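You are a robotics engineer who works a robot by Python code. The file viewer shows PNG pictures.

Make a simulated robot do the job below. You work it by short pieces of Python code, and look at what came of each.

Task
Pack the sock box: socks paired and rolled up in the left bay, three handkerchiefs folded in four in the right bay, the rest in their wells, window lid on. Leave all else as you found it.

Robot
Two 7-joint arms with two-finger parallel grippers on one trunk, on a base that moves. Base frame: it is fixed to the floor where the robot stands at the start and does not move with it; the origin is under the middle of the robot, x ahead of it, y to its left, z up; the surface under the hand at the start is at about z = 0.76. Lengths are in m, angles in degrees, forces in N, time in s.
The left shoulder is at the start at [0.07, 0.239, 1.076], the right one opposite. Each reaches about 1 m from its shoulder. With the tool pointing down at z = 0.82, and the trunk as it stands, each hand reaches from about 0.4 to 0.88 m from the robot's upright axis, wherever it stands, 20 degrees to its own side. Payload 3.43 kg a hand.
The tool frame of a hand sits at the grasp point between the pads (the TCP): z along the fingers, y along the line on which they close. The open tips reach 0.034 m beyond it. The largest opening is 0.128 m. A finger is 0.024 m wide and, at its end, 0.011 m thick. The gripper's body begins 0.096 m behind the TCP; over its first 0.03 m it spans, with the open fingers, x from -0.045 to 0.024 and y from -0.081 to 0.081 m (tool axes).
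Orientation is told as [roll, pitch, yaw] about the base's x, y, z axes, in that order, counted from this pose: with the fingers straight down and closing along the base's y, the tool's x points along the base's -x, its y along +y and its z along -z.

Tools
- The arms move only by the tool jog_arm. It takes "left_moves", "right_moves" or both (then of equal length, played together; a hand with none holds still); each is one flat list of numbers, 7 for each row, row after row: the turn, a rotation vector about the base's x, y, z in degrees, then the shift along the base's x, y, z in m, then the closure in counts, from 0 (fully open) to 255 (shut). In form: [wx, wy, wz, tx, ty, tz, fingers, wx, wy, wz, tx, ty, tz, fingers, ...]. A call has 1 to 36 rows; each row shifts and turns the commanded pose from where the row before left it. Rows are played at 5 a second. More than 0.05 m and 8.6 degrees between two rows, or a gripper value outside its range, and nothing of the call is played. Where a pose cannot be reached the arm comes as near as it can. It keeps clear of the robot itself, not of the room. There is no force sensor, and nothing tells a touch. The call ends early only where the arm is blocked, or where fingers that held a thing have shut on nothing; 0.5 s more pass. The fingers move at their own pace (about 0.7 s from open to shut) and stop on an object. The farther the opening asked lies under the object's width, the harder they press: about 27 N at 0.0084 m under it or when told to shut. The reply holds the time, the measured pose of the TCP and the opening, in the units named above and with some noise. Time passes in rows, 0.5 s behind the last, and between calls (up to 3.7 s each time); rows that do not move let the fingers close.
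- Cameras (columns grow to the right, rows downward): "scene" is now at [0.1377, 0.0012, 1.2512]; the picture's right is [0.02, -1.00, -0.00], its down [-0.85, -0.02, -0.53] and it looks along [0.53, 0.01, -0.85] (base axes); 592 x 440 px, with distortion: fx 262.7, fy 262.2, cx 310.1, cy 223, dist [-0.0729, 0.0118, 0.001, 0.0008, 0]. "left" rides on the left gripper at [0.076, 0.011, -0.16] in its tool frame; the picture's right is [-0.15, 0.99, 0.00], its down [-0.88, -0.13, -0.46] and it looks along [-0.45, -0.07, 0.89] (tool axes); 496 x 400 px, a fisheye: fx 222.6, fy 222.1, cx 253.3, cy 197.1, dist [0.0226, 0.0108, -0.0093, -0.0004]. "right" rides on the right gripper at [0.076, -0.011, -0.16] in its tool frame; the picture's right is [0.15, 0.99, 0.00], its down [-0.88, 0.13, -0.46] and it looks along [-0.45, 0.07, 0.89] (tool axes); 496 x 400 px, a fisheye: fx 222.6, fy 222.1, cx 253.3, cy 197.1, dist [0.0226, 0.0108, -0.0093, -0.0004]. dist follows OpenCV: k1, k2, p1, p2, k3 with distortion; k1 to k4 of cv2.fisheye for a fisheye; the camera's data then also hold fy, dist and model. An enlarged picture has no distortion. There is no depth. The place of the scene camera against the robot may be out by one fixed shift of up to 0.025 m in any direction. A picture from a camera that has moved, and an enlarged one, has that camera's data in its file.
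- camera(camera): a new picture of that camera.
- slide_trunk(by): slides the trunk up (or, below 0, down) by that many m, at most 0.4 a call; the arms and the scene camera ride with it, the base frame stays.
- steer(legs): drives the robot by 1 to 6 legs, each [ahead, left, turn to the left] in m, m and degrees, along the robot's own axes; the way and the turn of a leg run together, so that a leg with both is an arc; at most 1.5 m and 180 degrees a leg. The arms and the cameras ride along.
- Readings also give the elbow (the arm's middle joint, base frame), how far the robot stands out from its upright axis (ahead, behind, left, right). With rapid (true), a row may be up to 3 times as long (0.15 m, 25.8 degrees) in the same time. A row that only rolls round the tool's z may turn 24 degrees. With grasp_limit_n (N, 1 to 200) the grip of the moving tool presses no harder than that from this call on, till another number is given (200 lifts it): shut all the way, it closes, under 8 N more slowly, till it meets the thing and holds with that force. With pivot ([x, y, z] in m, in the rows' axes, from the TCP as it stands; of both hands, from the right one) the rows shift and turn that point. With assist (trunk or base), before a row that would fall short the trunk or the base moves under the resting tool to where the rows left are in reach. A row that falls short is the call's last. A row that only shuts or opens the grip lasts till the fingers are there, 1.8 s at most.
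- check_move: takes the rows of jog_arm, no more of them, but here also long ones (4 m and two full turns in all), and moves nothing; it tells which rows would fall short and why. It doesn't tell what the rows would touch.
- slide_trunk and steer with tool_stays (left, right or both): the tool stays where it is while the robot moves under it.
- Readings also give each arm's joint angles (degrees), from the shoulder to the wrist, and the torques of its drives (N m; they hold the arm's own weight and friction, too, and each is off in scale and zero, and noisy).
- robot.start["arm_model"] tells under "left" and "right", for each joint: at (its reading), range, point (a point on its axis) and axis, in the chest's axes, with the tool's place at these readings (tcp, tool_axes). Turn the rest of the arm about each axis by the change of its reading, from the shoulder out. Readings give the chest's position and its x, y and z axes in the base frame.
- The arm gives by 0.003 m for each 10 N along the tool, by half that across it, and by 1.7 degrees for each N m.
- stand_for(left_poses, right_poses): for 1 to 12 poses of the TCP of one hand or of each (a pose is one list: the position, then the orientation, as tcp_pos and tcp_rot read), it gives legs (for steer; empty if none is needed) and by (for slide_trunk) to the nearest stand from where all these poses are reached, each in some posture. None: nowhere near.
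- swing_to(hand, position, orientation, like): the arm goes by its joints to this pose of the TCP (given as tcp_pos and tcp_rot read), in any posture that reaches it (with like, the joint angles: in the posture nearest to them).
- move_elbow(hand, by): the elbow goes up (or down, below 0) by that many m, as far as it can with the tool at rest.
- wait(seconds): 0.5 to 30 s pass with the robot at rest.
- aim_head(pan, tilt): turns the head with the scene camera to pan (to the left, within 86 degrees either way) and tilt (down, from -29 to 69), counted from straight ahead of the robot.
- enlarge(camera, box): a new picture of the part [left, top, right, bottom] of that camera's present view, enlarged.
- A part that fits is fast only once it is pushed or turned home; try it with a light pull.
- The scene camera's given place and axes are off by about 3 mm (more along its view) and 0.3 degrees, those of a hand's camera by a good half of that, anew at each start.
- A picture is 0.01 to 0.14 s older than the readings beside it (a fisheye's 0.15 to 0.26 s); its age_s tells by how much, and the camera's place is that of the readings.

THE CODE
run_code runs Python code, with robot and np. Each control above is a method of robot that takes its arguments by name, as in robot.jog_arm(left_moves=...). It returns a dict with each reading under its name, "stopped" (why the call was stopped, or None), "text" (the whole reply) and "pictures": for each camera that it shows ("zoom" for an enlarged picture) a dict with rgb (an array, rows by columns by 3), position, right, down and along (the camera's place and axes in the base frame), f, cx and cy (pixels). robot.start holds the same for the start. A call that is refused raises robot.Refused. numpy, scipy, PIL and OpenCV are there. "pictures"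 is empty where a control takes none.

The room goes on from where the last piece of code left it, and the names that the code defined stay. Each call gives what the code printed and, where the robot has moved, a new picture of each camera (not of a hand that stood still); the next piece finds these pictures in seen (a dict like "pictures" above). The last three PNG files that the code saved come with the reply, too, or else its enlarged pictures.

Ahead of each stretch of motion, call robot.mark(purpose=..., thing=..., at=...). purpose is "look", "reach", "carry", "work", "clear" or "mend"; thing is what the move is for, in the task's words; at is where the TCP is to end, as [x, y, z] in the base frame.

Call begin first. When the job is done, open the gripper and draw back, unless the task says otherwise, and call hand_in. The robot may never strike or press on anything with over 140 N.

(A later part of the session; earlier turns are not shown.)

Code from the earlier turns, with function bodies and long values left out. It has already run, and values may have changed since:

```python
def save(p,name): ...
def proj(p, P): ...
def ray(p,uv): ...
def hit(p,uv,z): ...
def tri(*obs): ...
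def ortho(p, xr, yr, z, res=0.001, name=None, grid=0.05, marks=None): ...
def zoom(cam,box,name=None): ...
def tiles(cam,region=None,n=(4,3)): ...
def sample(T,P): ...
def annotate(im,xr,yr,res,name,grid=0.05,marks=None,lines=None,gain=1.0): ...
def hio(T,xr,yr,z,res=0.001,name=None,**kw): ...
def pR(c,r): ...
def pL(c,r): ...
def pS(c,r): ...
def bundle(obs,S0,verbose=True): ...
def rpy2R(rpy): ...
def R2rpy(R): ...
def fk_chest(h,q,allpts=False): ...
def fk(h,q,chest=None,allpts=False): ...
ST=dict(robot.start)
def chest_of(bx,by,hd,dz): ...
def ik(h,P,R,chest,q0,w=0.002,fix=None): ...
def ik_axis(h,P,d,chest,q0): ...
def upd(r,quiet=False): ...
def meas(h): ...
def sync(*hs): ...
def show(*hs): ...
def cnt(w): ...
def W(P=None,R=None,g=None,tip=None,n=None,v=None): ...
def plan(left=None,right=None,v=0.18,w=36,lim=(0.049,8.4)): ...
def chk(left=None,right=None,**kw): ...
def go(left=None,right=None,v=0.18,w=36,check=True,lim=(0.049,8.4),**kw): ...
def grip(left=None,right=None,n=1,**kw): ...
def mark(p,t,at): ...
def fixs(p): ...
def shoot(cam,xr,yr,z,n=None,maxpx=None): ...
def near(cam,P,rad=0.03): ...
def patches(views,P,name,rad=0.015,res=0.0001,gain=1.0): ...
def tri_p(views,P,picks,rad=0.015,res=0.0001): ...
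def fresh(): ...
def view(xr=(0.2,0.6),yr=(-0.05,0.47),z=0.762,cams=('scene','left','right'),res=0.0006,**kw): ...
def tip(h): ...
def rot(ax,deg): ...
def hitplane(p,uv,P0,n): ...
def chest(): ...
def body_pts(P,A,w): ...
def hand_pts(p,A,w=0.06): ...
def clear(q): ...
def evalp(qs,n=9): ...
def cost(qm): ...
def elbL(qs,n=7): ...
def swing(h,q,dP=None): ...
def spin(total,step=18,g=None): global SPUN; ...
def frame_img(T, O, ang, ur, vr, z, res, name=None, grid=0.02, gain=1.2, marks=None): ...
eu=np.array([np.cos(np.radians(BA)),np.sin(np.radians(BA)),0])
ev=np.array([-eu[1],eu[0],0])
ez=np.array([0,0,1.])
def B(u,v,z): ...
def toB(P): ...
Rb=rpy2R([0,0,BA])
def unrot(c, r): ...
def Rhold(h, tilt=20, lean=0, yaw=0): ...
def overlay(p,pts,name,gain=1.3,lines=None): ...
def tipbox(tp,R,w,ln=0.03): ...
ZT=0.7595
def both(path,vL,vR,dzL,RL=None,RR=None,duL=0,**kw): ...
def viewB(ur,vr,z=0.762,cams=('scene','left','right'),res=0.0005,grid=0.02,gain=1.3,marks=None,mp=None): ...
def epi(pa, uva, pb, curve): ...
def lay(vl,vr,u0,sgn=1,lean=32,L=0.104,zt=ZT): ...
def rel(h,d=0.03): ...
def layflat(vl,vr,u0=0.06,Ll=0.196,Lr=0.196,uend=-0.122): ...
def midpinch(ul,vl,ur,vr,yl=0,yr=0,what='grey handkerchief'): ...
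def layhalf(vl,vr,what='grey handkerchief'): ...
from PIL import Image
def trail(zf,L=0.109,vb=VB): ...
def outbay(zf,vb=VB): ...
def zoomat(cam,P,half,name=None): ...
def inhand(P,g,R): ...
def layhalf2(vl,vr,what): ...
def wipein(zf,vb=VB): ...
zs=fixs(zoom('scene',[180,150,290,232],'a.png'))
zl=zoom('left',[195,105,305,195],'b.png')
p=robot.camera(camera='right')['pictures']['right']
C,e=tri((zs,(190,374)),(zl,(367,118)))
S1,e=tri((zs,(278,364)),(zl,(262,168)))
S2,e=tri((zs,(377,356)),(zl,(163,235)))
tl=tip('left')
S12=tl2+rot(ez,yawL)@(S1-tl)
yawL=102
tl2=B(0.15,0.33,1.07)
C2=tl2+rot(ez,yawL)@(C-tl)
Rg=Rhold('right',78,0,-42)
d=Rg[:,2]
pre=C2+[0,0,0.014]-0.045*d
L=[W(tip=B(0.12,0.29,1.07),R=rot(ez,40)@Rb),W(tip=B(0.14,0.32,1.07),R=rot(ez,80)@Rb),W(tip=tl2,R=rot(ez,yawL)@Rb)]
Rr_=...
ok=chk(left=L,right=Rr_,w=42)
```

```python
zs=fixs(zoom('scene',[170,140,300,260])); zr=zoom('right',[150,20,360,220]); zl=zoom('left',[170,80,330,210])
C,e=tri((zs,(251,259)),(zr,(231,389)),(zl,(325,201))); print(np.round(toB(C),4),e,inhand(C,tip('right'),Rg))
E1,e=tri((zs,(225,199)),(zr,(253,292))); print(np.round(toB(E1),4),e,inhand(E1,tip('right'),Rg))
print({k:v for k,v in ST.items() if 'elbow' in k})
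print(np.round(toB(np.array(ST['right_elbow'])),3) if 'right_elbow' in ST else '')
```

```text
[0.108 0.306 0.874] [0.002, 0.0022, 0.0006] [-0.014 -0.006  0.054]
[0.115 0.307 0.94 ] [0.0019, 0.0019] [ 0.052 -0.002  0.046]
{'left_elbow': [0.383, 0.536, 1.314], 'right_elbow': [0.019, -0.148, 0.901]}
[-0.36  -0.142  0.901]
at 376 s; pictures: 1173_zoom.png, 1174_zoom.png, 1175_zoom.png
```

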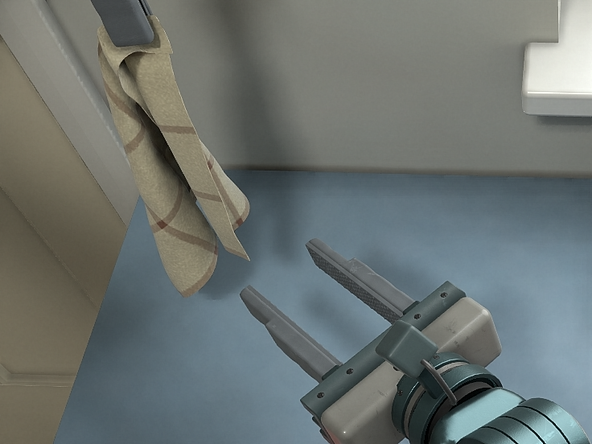

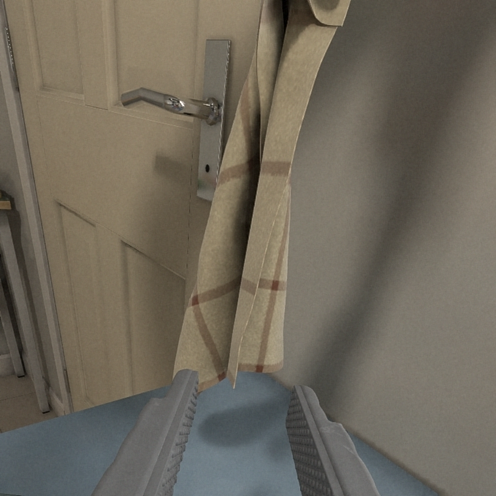

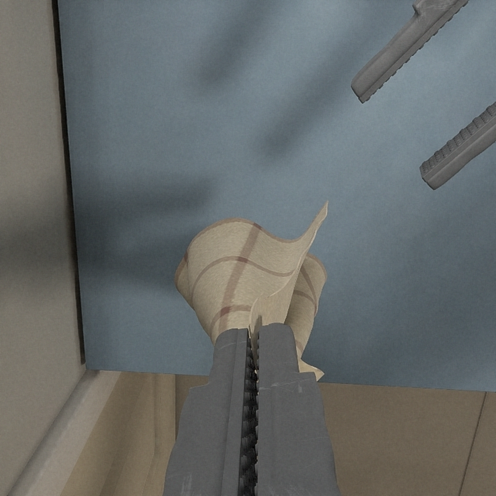

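```python
t=tip('right'); gpt=t+Rg@np.array([-0.001,-0.003,0.073])
endL=W(tip=B(0.06,0.33,0.985),R=rot(ev,15)@rot(eu,-8)@Rb); endR=W(tip=B(0.06,0.155,0.985),R=Rhold('right',14))
L=[W(tip=B(0.135,0.345,1.06),R=rot(ez,72)@Rb),W(tip=B(0.10,0.345,1.03),R=rot(ez,35)@rot(ev,6)@rot(eu,-4)@Rb),endL]
Rr_=[W(tip=B(0.095,0.27,0.91),R=Rhold('right',58,0,-28)),W(tip=B(0.07,0.20,0.945),R=Rhold('right',36,0,-12)),endR]
if chk(left=[W()]+L,right=[W(tip=gpt)]+Rr_,w=42):
    go(right=[W(tip=gpt,g=0.028)],v=0.09)
    zoom('right',[170,70,340,220],'a.png')
    grip(right=0); show('right')
    zoom('scene',[170,150,270,240],'b.png'); zoom('left',[190,90,320,200],'c.png')
```

```text
17 rows: right hand would fall short: row 2, 3 (row 2: the arm would meet the robot's body; short by 0.022 m and 0.0 degrees; another posture of the arm reaches the last pose; with assist the robot looks for a place from which the rows are in reach)
at 376 s; pictures: scene
```

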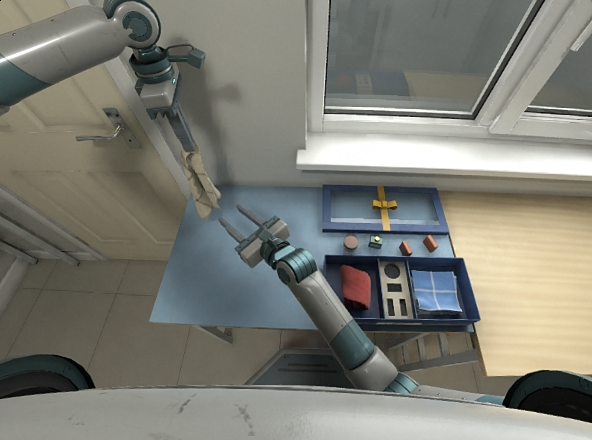

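```python
dl=-(gpt-t); tl3=tip('left')+dl; print(np.round(toB(tl3),3),np.round(toB(t),3))
L=[W(tip=B(0.10,0.31,1.07),R=rot(ez,72)@Rb),W(tip=B(0.085,0.33,1.035),R=rot(ez,35)@rot(ev,6)@rot(eu,-4)@Rb),endL]
Rr_=[W(tip=B(0.075,0.225,0.92),R=Rhold('right',58,0,-28)),W(tip=B(0.068,0.185,0.95),R=Rhold('right',36,0,-12)),endR]
if chk(left=[W(tip=tl3)]+L,right=[W(g=0.036)]+Rr_,w=42):
    go(left=[W(tip=tl3)],right=[W(g=0.036)],v=0.05)
    zoom('right',[170,70,340,220],'a.png')
    zoom('scene',[185,160,285,250],'b.png'); zoom('left',[190,90,320,200],'c.png'); show()
```

```text
[0.105 0.275 1.086] [0.079 0.265 0.899]
17 rows: every row is in reach
8 rows: every row is in reach
left tcp [0.5291, 0.2144, 1.1209] rot [0.4, -0.3, 95.2] err mm [0.5 1.6 0.7] w 0.0024 q [87.9, 45.5, -81.8, 111.6, 91.2, -97.2, 167.7] tau [24.71, -1.86, 8.87, 0.29, 0.15, 0.06, -0.05]
right tcp [0.4772, 0.184, 0.9065] rot [0.1, 78.1, -138.5] err mm [-0.2  0.2  0.8] w 0.0356 q [0.0, -4.5, -39.4, 102.1, -164.1, 28.2, -19.3] tau [8.75, -4.63, 0.01, 11.62, 0.19, -1.42, -0.18]
t 378.6 chest [-0.0504, 0.0472, 1.326] base [-0.0557, 0.0444, -6.5]
at 379 s; pictures: scene, right, left, a.png, b.png, c.png
```

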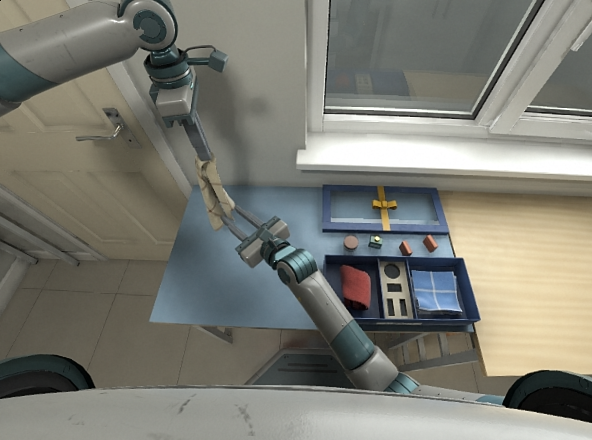

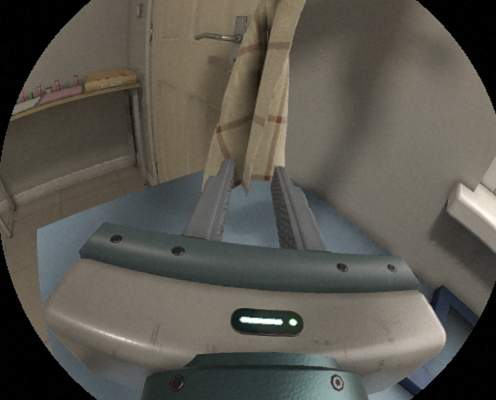

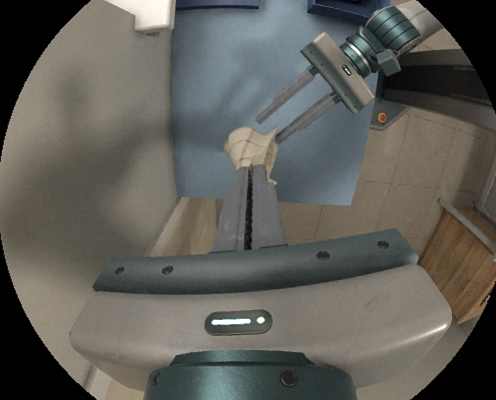

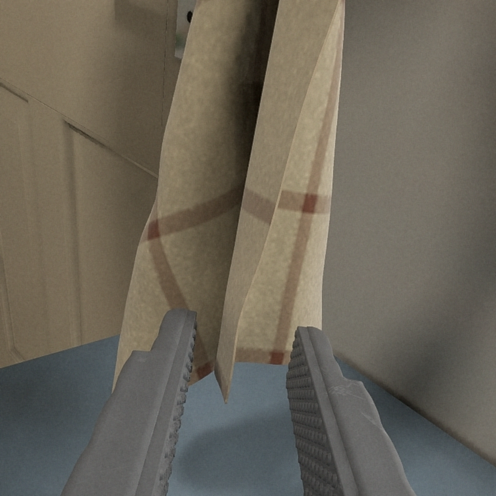

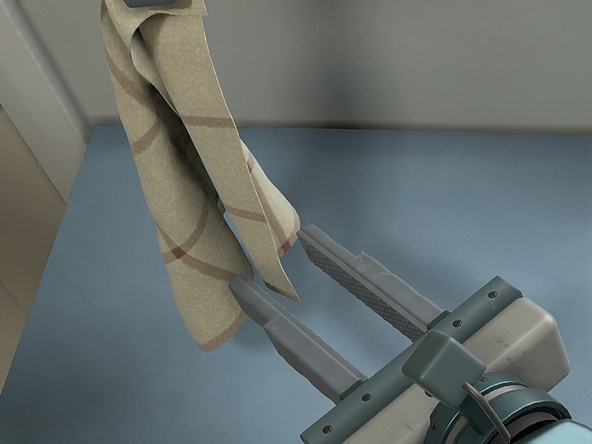

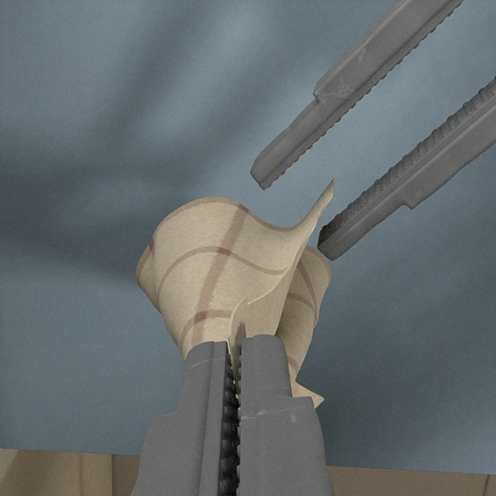

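```python
grip(right=0); show('right')
zoom('right',[170,70,340,220],'a.png'); zoom('scene',[185,160,285,250],'b.png'); zoom('left',[190,90,320,200],'c.png')
```

```text
right tcp [0.4772, 0.1839, 0.9066] rot [0.1, 78.0, -138.5] err mm [-0.2  0.1  0.9] w 0.0018 q [0.0, -4.6, -39.4, 102.2, -164.2, 28.4, -19.3] tau [8.72, -4.66, -0.33, 11.37, 0.23, -1.5, -0.18]
t 379.2 chest [-0.0504, 0.0472, 1.3259] base [-0.0557, 0.0444, -6.5]
at 379 s; pictures: scene, right, a.png, b.png, c.png
```

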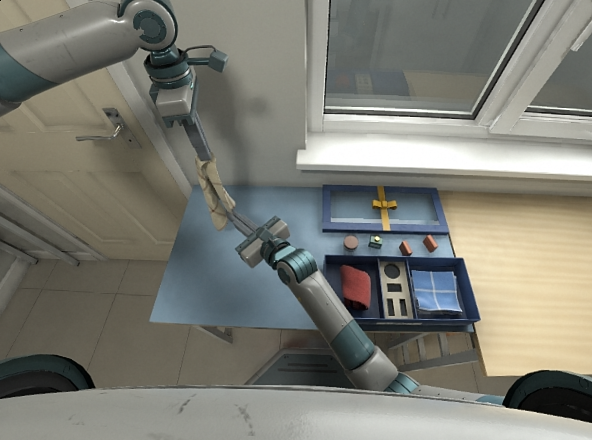

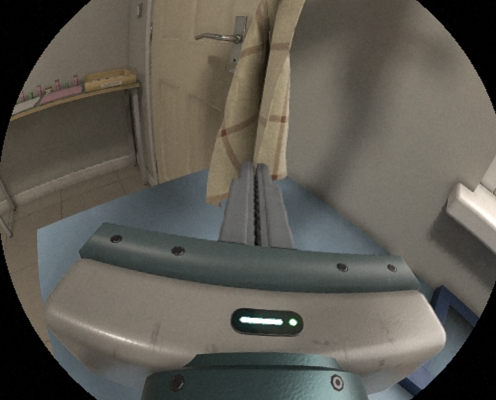

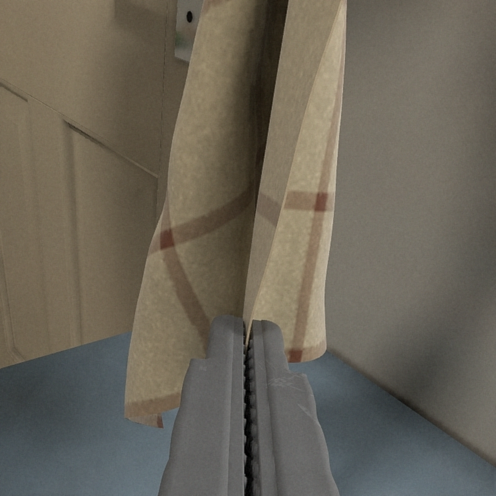

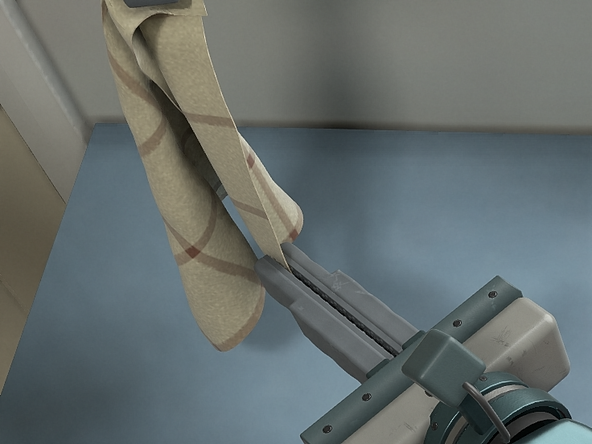

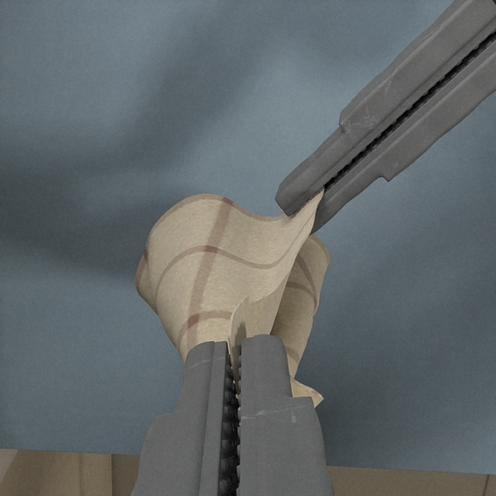

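```python
mark('work','beige handkerchief (spread out)',B(0.09,0.16,1.035))
endL=W(tip=B(0.09,0.338,0.998),R=rot(ev,15)@rot(eu,-8)@Rb); endR=W(tip=B(0.09,0.16,1.002),R=Rhold('right',14))
L=[W(tip=B(0.10,0.31,1.075),R=rot(ez,72)@Rb),W(tip=B(0.095,0.335,1.04),R=rot(ez,35)@rot(ev,6)@rot(eu,-4)@Rb),endL]
Rr_=[W(tip=B(0.08,0.225,0.925),R=Rhold('right',58,0,-28)),W(tip=B(0.085,0.185,0.96),R=Rhold('right',36,0,-12)),endR]
go(left=L,right=Rr_,w=42); show()
zoom('scene',[150,140,310,270],'a.png'); zoom('right',[150,0,370,200],'b.png')
```

```text
14 rows: every row is in reach
left tcp [0.5306, 0.2819, 1.0314] rot [-7.6, 15.0, -6.7] err mm [-0.1  1.3  0.9] w 0.0024 q [78.1, 51.4, -82.7, 98.9, 98.3, -93.6, 48.2] tau [24.45, -0.1, 8.89, 0.95, 0.35, 0.07, -0.11]
right tcp [0.5, 0.0916, 1.0356] rot [-0.3, 14.0, -96.8] err mm [ 0.2 -0.4  0.6] w 0.0018 q [60.4, 4.7, -60.7, 98.0, -116.3, 103.2, -10.5] tau [30.05, -0.36, 11.18, 5.63, 0.22, -0.35, -0.26]
t 382.8 chest [-0.0488, 0.047, 1.3262] base [-0.0557, 0.0444, -6.5]
at 383 s; pictures: scene, right, left, a.png, b.png
```

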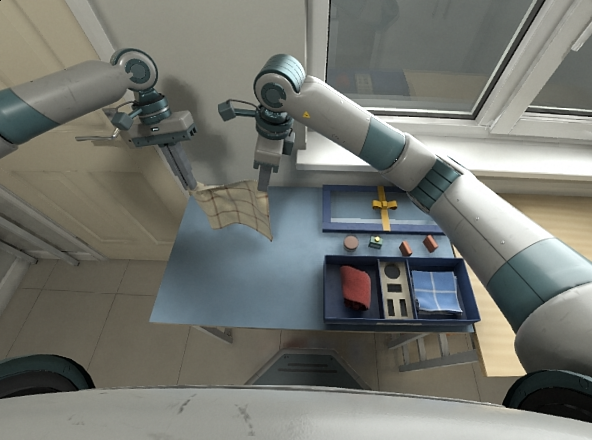

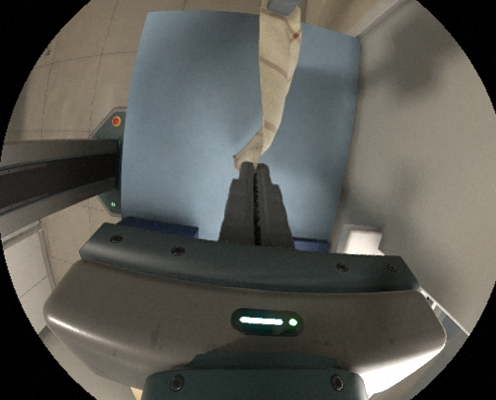

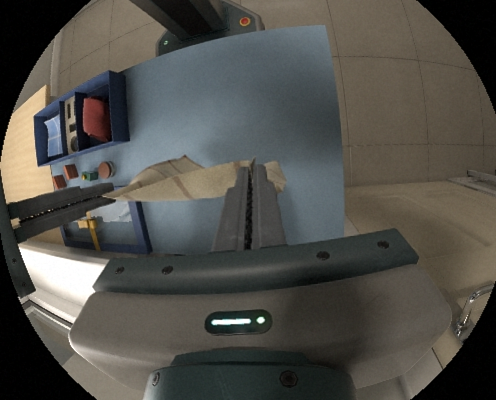

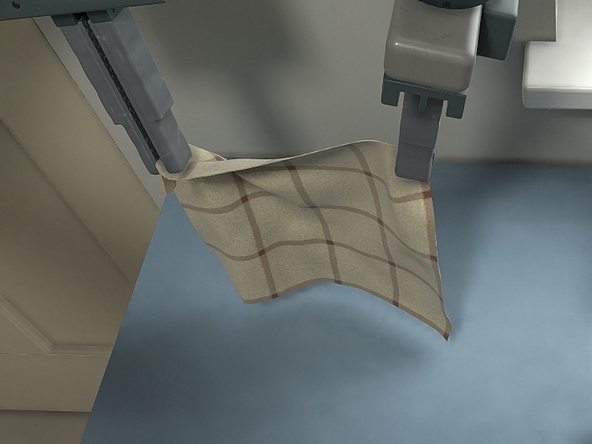

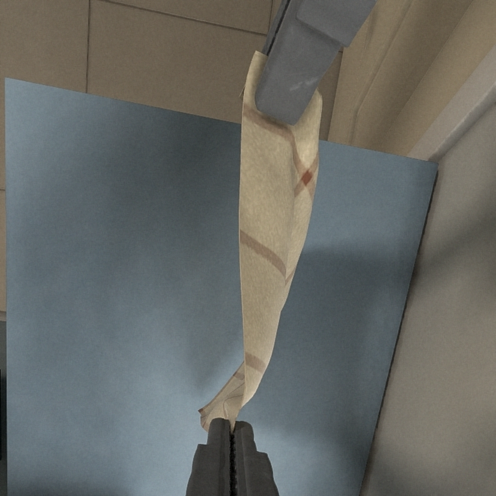

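```python
zs=fixs(zoom('scene',[150,140,310,270])); zr=zoom('right',[150,0,370,200]); zl=zoom('left',[110,120,310,230],'a.png')
X,e=tri((zs,(446,340)),(zr,(200,412))); print(np.round(toB(X),3),e)
for uv in [(446,340),(395,303),(337,282),(275,296),(246,302)]:
    print(uv,[np.round(toB(hit(zs,uv,z)),3) for z in (0.775,0.79,0.805)])
```

```text
[0.06  0.16  0.788] [0.0017, 0.0017]
(446, 340) [array([0.068, 0.161, 0.775]), array([0.059, 0.158, 0.79 ]), array([0.051, 0.155, 0.805])]
(395, 303) [array([0.107, 0.214, 0.775]), array([0.098, 0.21 , 0.79 ]), array([0.089, 0.207, 0.805])]
(337, 282) [array([0.129, 0.274, 0.775]), array([0.12 , 0.269, 0.79 ]), array([0.11 , 0.264, 0.805])]
(275, 296) [array([0.111, 0.332, 0.775]), array([0.102, 0.326, 0.79 ]), array([0.093, 0.32 , 0.805])]
(246, 302) [array([0.104, 0.359, 0.775]), array([0.095, 0.352, 0.79 ]), array([0.086, 0.345, 0.805])]
at 384 s; pictures: a.png
```

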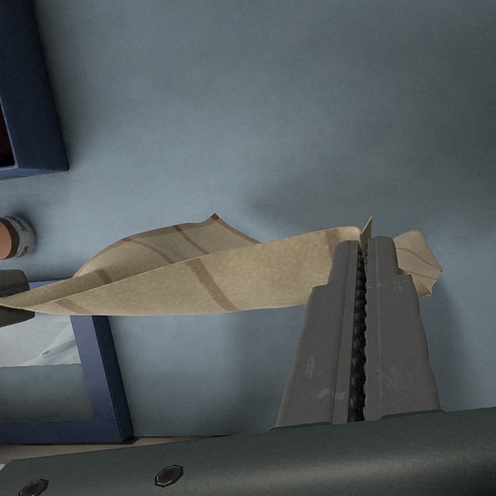

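```python
pts=[(0.118,0.216),(0.075,0.194),(0.0,0.122),(-0.09,0.042),(-0.128,0.012)]
Ls=[W(tip=B(u,0.338,ZT+h-dz),R=rot(ev,le)@rot(eu,-ti)@Rb) for (u,h),le,ti,dz in zip(pts,(15,12,6,0,0),(8,8,6,4,3),(0.006,0.006,0.004,0.002,0.002))]
Rs=[W(tip=B(u,0.16,ZT+h),R=Rhold('right',ti,le)) for (u,h),le,ti in zip(pts,(0,0,-4,-12,-18),(13,12,10,8,7))]
if chk(left=Ls,right=Rs,v=0.14):
    go(left=Ls,right=Rs,v=0.14); show()
    Tb=viewB((-0.18,0.14),(0.10,0.44),z=0.762,cams=('scene','right'),res=0.0005)
```

```text
15 rows: every row is in reach
15 rows: every row is in reach
left tcp [0.3051, 0.3051, 0.8046] rot [-2.7, 0.0, -6.6] err mm [-0.   1.1  1.1] w 0.0024 q [47.1, 62.9, -96.3, 130.5, 44.7, -68.9, 76.3] tau [12.43, 7.41, 4.78, 5.57, 0.21, 0.16, -0.02]
right tcp [0.2734, 0.1226, 0.8051] rot [17.9, 7.1, -94.4] err mm [-0.   0.   1.5] w 0.0018 q [47.9, 2.5, -107.3, 115.4, -154.9, 95.1, 25.6] tau [18.86, -2.29, 9.68, 8.0, -0.24, 0.08, -0.17]
t 387.7 chest [-0.0507, 0.0474, 1.3263] base [-0.0557, 0.0444, -6.5]
at 388 s; pictures: scene, right, left, a.png, b.png
```

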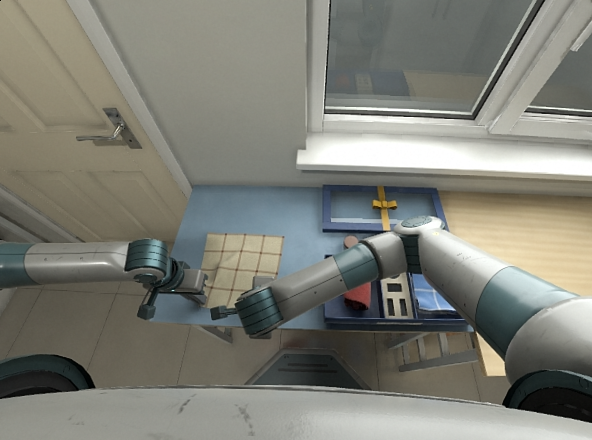

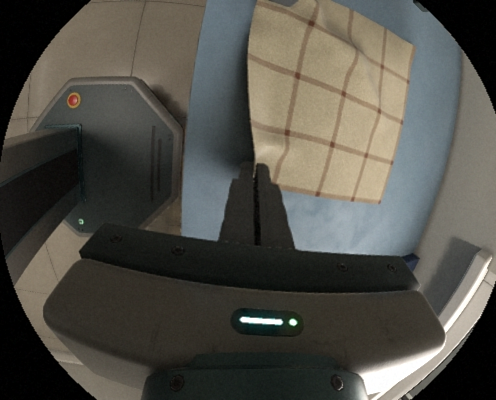

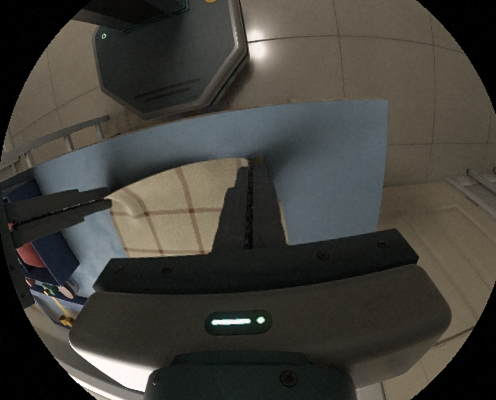

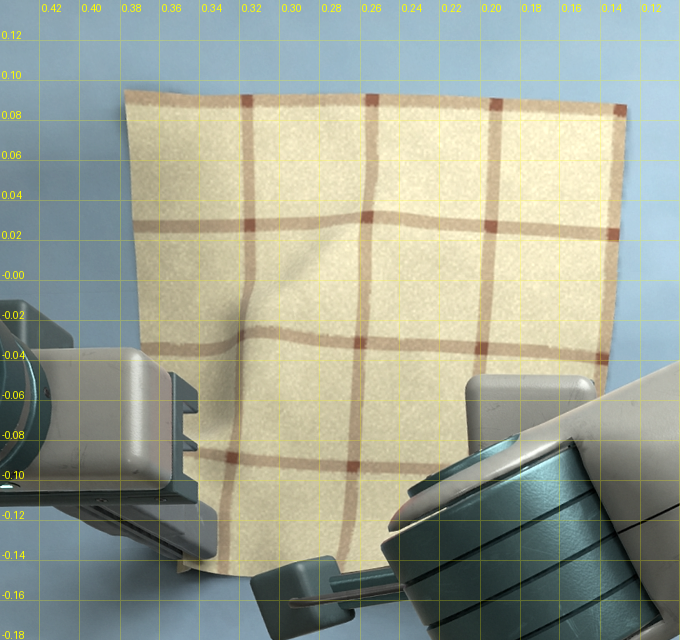

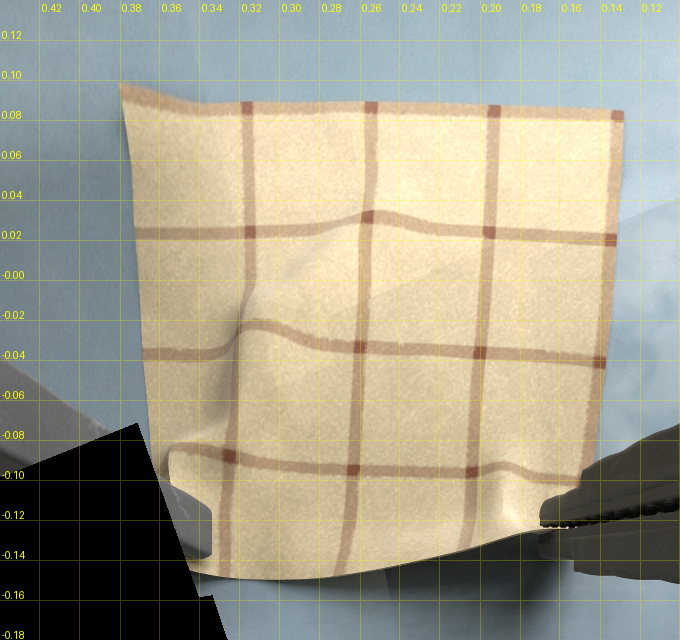

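```python
mark('reach','beige handkerchief (middle line)',B(-0.032,0.36,0.792))
L=[W(tip=B(-0.128,0.342,0.7605),R=Rb,n=2),W(tip=B(-0.128,0.360,0.7605),g=0.038,n=3),W(tip=B(-0.12,0.364,0.795),R=rot(ez,8)@Rb,n=2),W(tip=B(-0.036,0.365,0.795),R=Rhold('left',3),g=0.036)]
Rr_=[W(n=2),W(tip=B(-0.136,0.157,0.773),g=0.034,n=3),W(tip=B(-0.135,0.154,0.81),R=Rhold('right',6,-12),n=2),W(tip=B(-0.038,0.152,0.795),R=Rhold('right',3,0,-2),g=0.036)]
go(left=L,right=Rr_,w=42); show()
Tb=viewB((-0.18,0.14),(0.10,0.44),z=0.761,cams=('scene','left','right'),res=0.0005)
```

```text
17 rows: every row is in reach
left tcp [0.4, 0.3217, 0.8302] rot [0.4, 2.9, 83.6] err mm [0.4 1.5 1.2] w 0.0376 q [45.3, 61.9, -79.6, 120.3, 58.6, -73.2, 150.3] tau [14.86, 8.8, 7.08, 4.28, 0.16, 0.37, -0.14]
right tcp [0.3725, 0.1049, 0.8299] rot [-0.3, 3.3, -98.7] err mm [ 0.1 -0.4  0.9] w 0.034 q [57.3, 5.2, -95.0, 100.6, -123.9, 85.4, 9.4] tau [25.44, -0.56, 12.09, 5.94, 0.16, -0.28, -0.22]
t 391.8 chest [-0.05, 0.0475, 1.3265] base [-0.0557, 0.0444, -6.5]
at 392 s; pictures: scene, right, left, a.png, b.png, c.png
```

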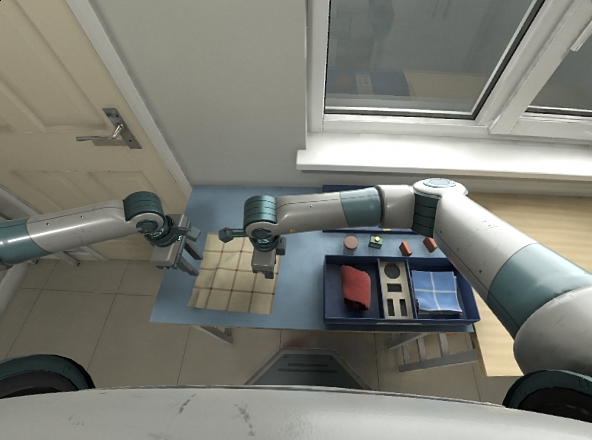

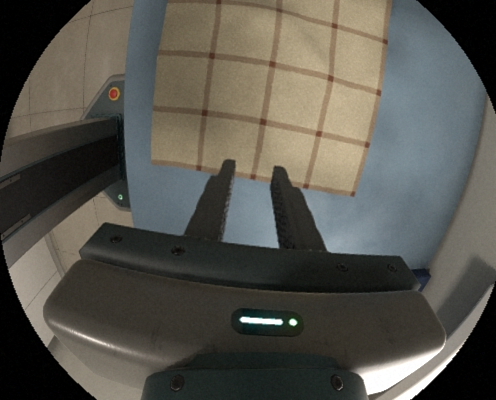

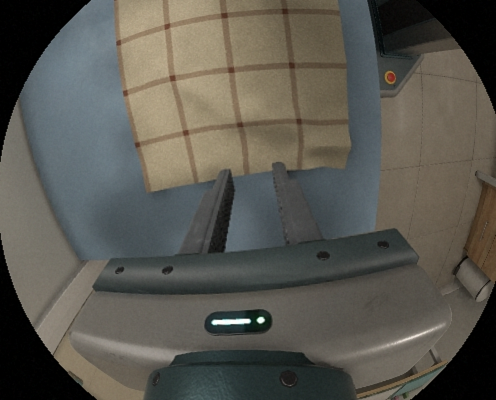

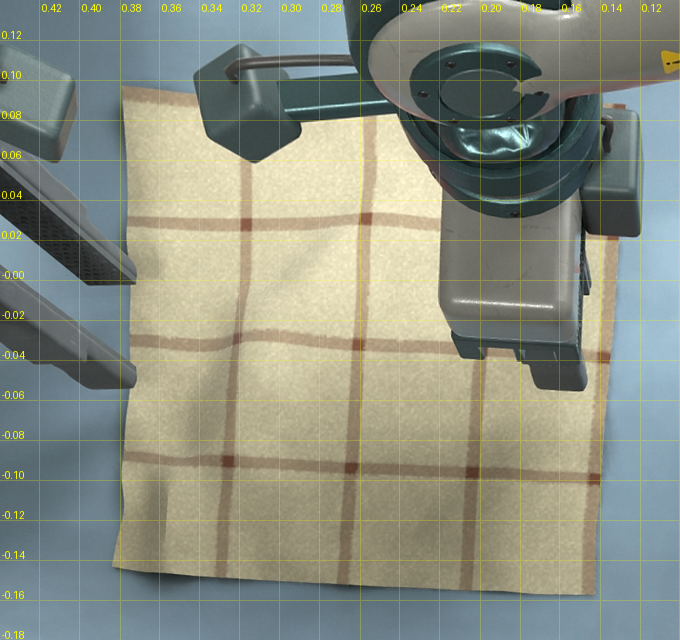

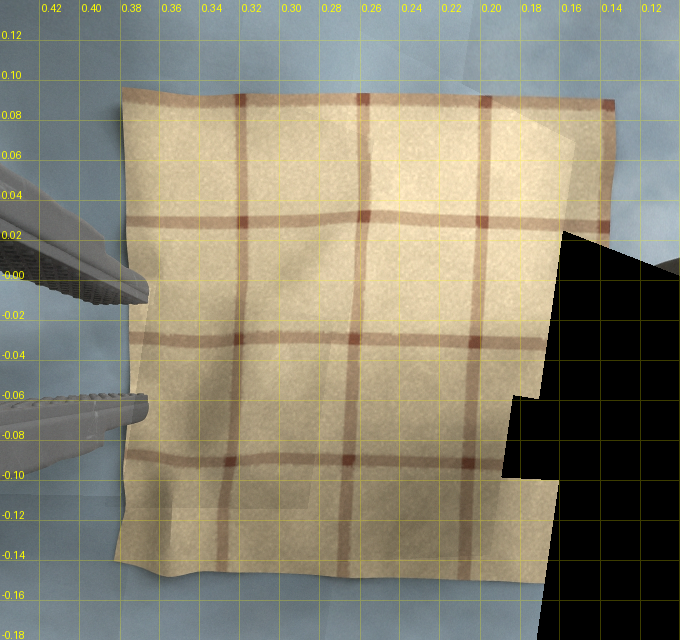

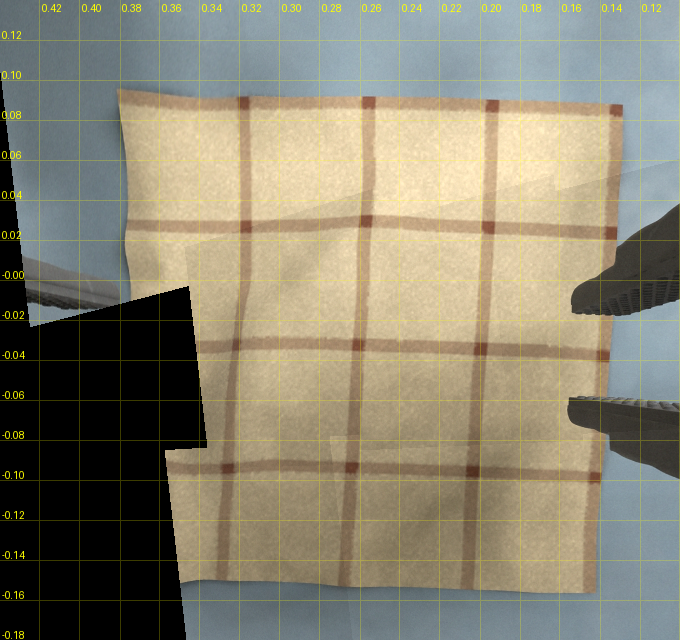

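```python
gl=B(-0.0268,0.3595,0.758); gr=B(-0.034,0.151,0.758)
go(left=[W(tip=gl+[0,0,0.012],R=Rhold('left',2,0,-2)),W(tip=gl,n=2)],right=[W(tip=gr+[0,0,0.012],R=Rhold('right',2,0,-2),g=0.038),W(tip=gr,n=2)],v=0.1)
mark('work','beige handkerchief (first fold)',B(0.03,0.35,0.93))
grip(left=0,right=0); show()
zoom('left',[190,110,310,230],'a.png'); zoom('right',[195,110,315,230],'b.png')
```

```text
4 rows: every row is in reach
left tcp [0.4085, 0.3145, 0.7955] rot [0.1, 1.9, 81.3] err mm [0.4 1.4 3.5] w 0.002 q [43.5, 58.4, -80.6, 115.3, 55.5, -71.7, 147.7] tau [14.86, 7.11, 5.21, 3.93, 0.27, 0.45, -0.1]
right tcp [0.3761, 0.1043, 0.795] rot [0.0, 2.0, -98.6] err mm [-0.3 -0.2  3. ] w 0.0022 q [55.4, 4.2, -96.9, 95.5, -125.8, 83.1, 7.3] tau [22.3, -0.63, 9.51, 5.4, 0.13, -0.18, -0.2]
t 398.4 chest [-0.0509, 0.0472, 1.3265] base [-0.0557, 0.0444, -6.5]
at 398 s; pictures: scene, right, left, a.png, b.png
```

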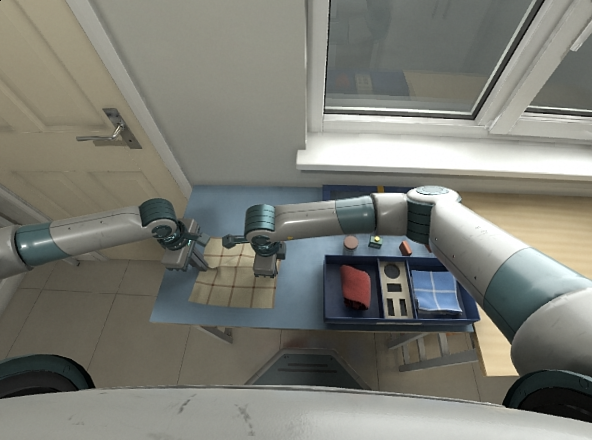

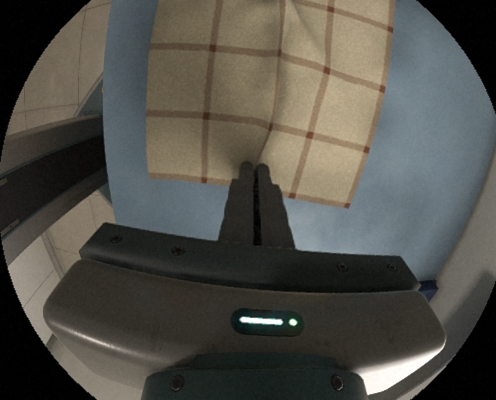

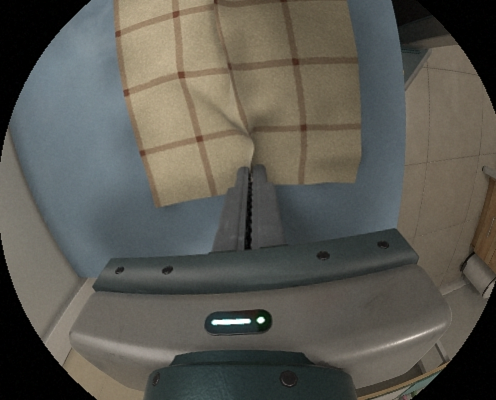

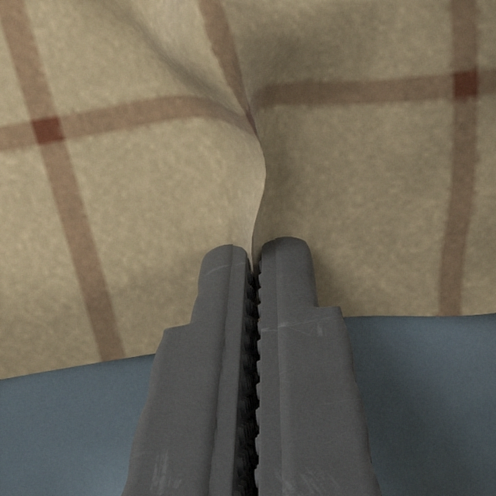

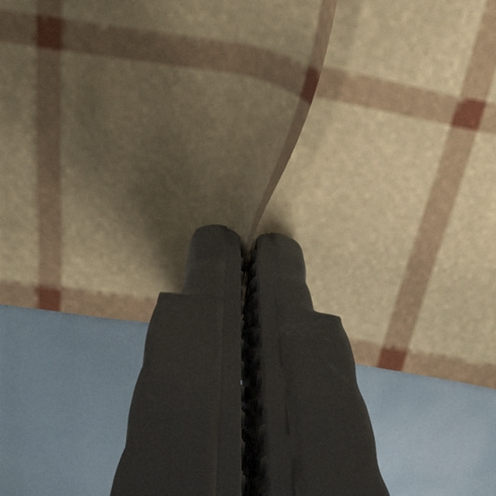

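```python
vl,vr=0.356,0.1445
go(left=[W(tip=B(-0.03,0.3598,0.815),R=Rhold('left',3,0,-2)),W(tip=B(-0.05,0.358,0.878),R=Rhold('left',5,0,-1)),W(tip=B(-0.078,vl,0.882),R=Rhold('left',6))],
   right=[W(tip=B(-0.036,0.1495,0.815),R=Rhold('right',3,0,-2)),W(tip=B(-0.053,0.1468,0.878),R=Rhold('right',5,0,-1)),W(tip=B(-0.078,vr,0.882),R=Rhold('right',6))],v=0.14); show()
zoom('scene',[170,215,320,325],'a.png'); zoom('right',[200,0,330,190],'b.png')
```

```text
8 rows: every row is in reach
left tcp [0.357, 0.3195, 0.9171] rot [0.6, 6.1, 83.4] err mm [-0.1  1.6  1.3] w 0.002 q [48.3, 69.4, -75.3, 134.3, 65.6, -77.2, 154.2] tau [13.34, 8.78, 7.36, 3.71, 0.29, 0.36, -0.19]
right tcp [0.3314, 0.1, 0.9165] rot [0.0, 5.9, -96.7] err mm [-0.3 -0.8  0.7] w 0.0022 q [61.4, 6.8, -91.2, 115.9, -119.7, 92.4, 17.5] tau [23.81, -0.22, 12.28, 5.52, 0.14, -0.27, -0.23]
t 400.6 chest [-0.0502, 0.0475, 1.3266] base [-0.0557, 0.0444, -6.5]
at 401 s; pictures: scene, right, left, a.png, b.png
```

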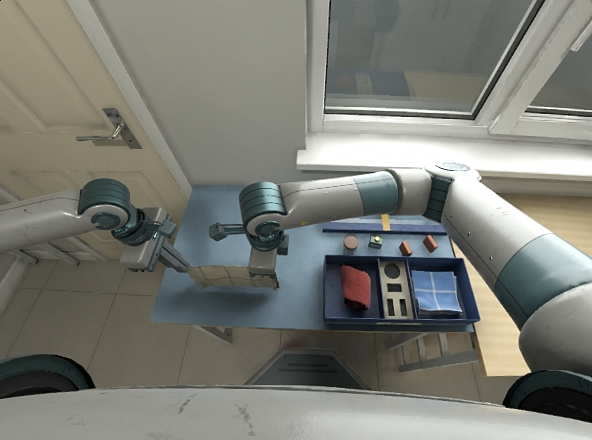

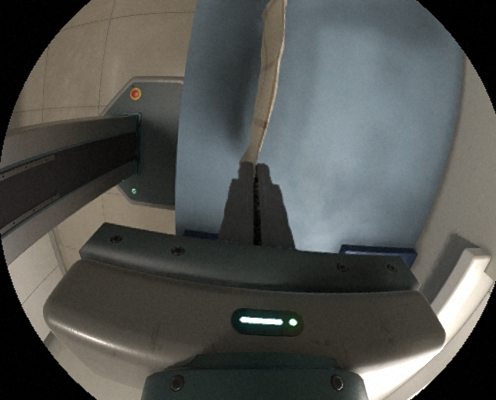

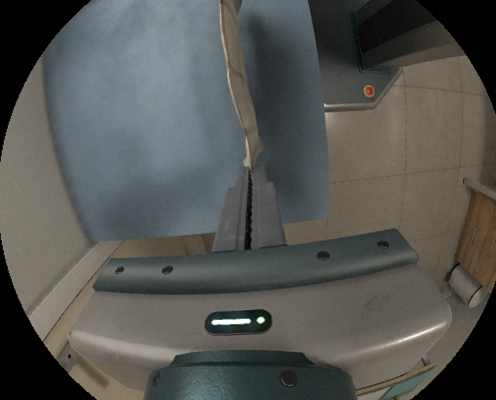

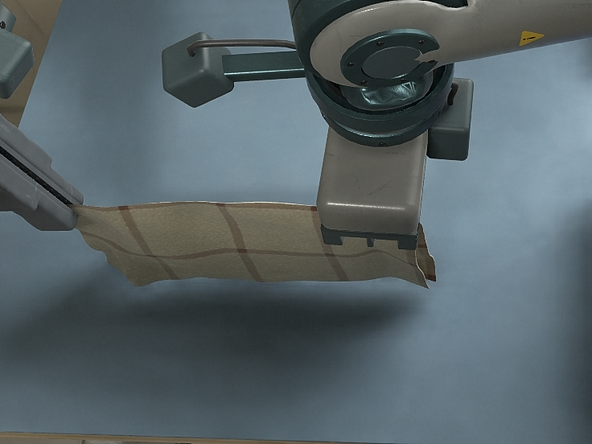

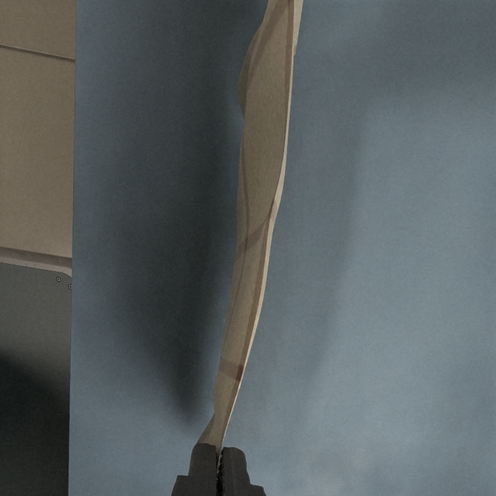

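```python
layhalf2(vl,vr,'beige handkerchief')
Tb=viewB((-0.10,0.10),(0.09,0.39),z=0.763,cams=('scene','right'),res=0.0004)
```

```text
10 rows: every row is in reach
17 rows: every row is in reach
left tcp [0.5068, 0.3904, 0.8942] rot [5.4, 11.9, 84.2] err mm [-0.4  2.   1.1] w 0.02 q [53.4, 64.0, -71.4, 99.3, 85.2, -76.0, 121.7] tau [18.66, 9.52, 9.03, 2.83, 0.54, 0.33, -0.16]
right tcp [0.4671, 0.195, 0.8397] rot [-0.4, 0.4, -6.9] err mm [ 0.5 -0.   0.7] w 0.0524 q [67.6, -12.2, -101.2, 69.9, -108.7, 77.4, -93.1] tau [27.83, -2.3, 12.14, 3.69, 0.18, -0.07, -0.22]
t 409.4 chest [-0.0492, 0.0484, 1.3264] base [-0.0557, 0.0444, -6.5]
at 409 s; pictures: scene, right, left, a.png, b.png
```

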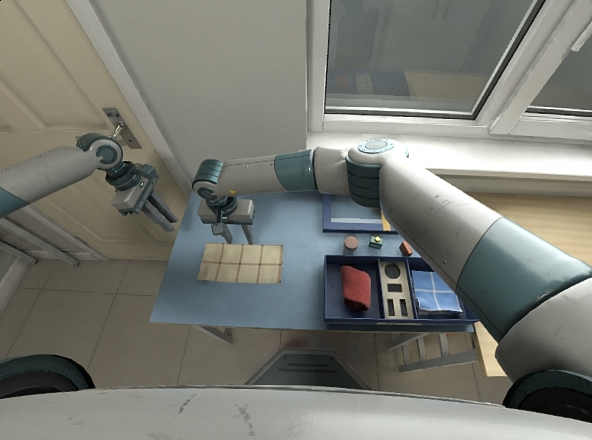

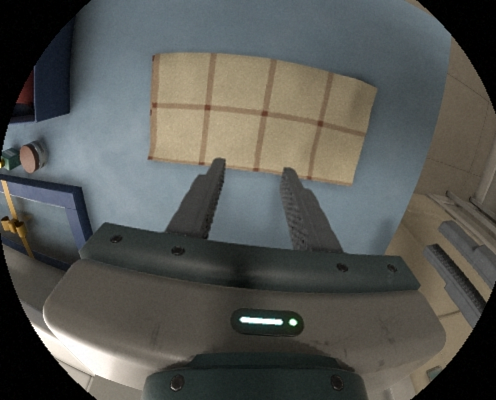

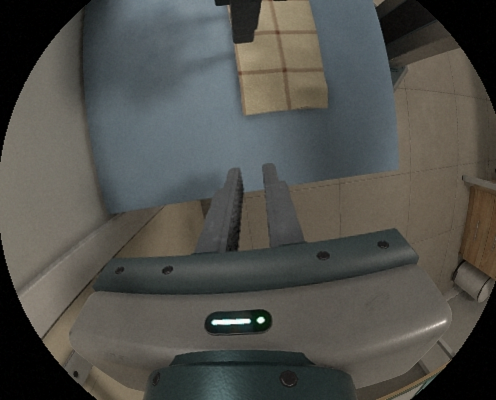

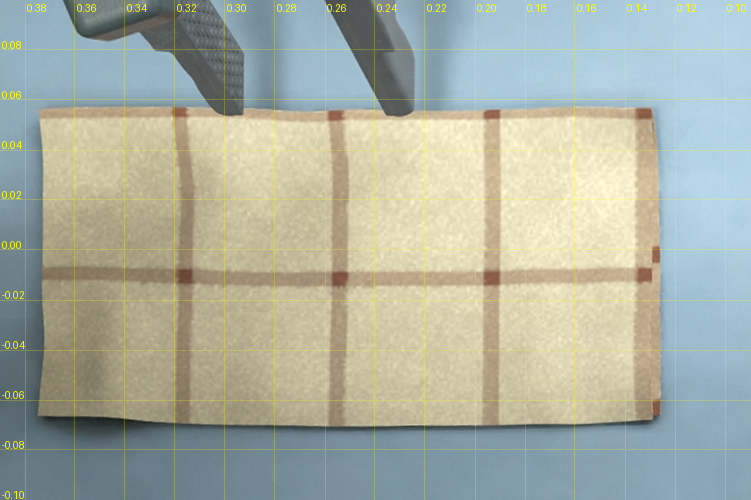

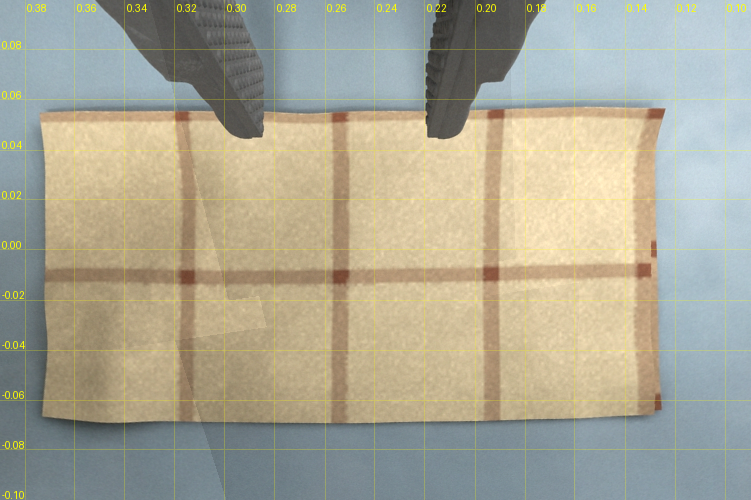

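```python
vm=0.2505
mark('work','beige handkerchief (second fold)',B(-0.006,vm,0.7965))
go(right=[W(tip=B(0.044,vm,0.772)),W(tip=B(0.044,vm,0.7592),n=2)],v=0.1)
grip(right=0); show('right')
zoom('right',[150,40,360,210],'a.png')
if ST['right_gripper_width']>0.004:
    go(right=[W(tip=B(0.042,vm,0.7655),g=0.03,n=2),W(tip=B(0.0,vm+0.0005,0.7655),g=0.036),W(tip=B(-0.005,vm+0.0005,0.7625),n=1)],v=0.09)
    grip(right=0); show('right')
    zoom('right',[150,60,360,230],'b.png'); zoom('scene',[180,215,300,305],'c.png')
```

```text
4 rows: every row is in reach
right tcp [0.466, 0.1949, 0.795] rot [-0.2, 0.4, -6.8] err mm [ 0.4 -0.5  1.8] w 0.004 q [63.3, -13.2, -102.4, 64.5, -111.4, 74.3, -96.2] tau [26.03, -2.21, 9.85, 3.83, 0.11, 0.12, -0.21]
t 415.9 chest [-0.0497, 0.0485, 1.3264] base [-0.0557, 0.0444, -6.5]
at 416 s; pictures: scene, right, a.png
```

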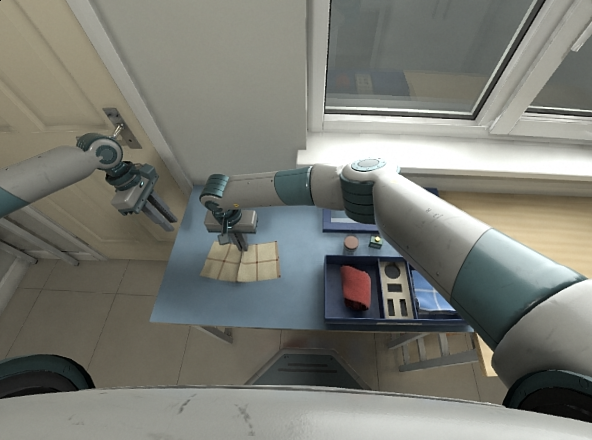

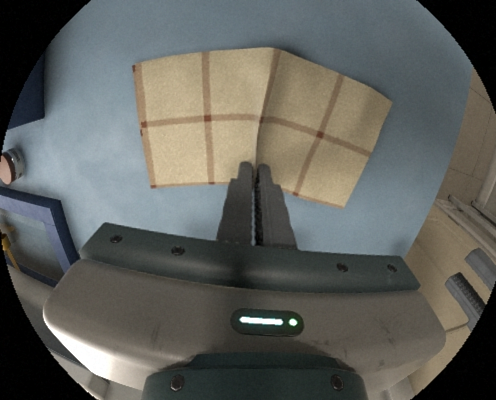

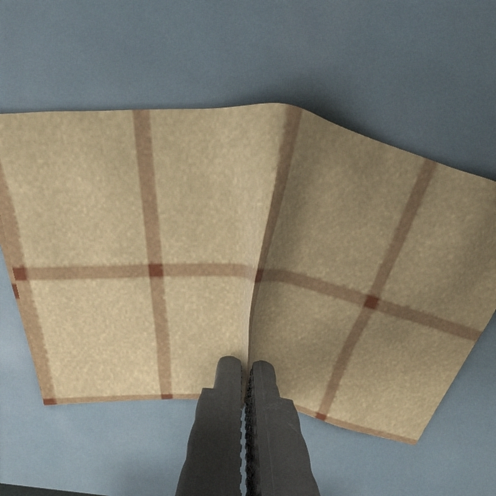

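```python
go(right=[W(tip=B(0.042,vm,0.7655),g=0.03,n=2),W(tip=B(0.0,vm+0.0005,0.7655),g=0.036),W(tip=B(-0.005,vm+0.0005,0.7625),n=1)],v=0.09)
zoom('right',[150,60,360,230],'a.png')
grip(right=0); show('right')
zoom('right',[150,60,360,230],'b.png'); zoom('scene',[180,215,300,305],'c.png')
```

```text
6 rows: every row is in reach
right tcp [0.4169, 0.2013, 0.7973] rot [-0.4, 0.5, -6.8] err mm [-0.1 -0.3  0.8] w 0.0032 q [62.8, -12.3, -104.3, 73.7, -113.7, 76.0, -87.4] tau [25.68, -2.68, 11.43, 4.43, 0.18, 0.05, -0.22]
t 418.3 chest [-0.0496, 0.0485, 1.3264] base [-0.0557, 0.0444, -6.5]
at 418 s; pictures: scene, right, a.png, b.png, c.png
```

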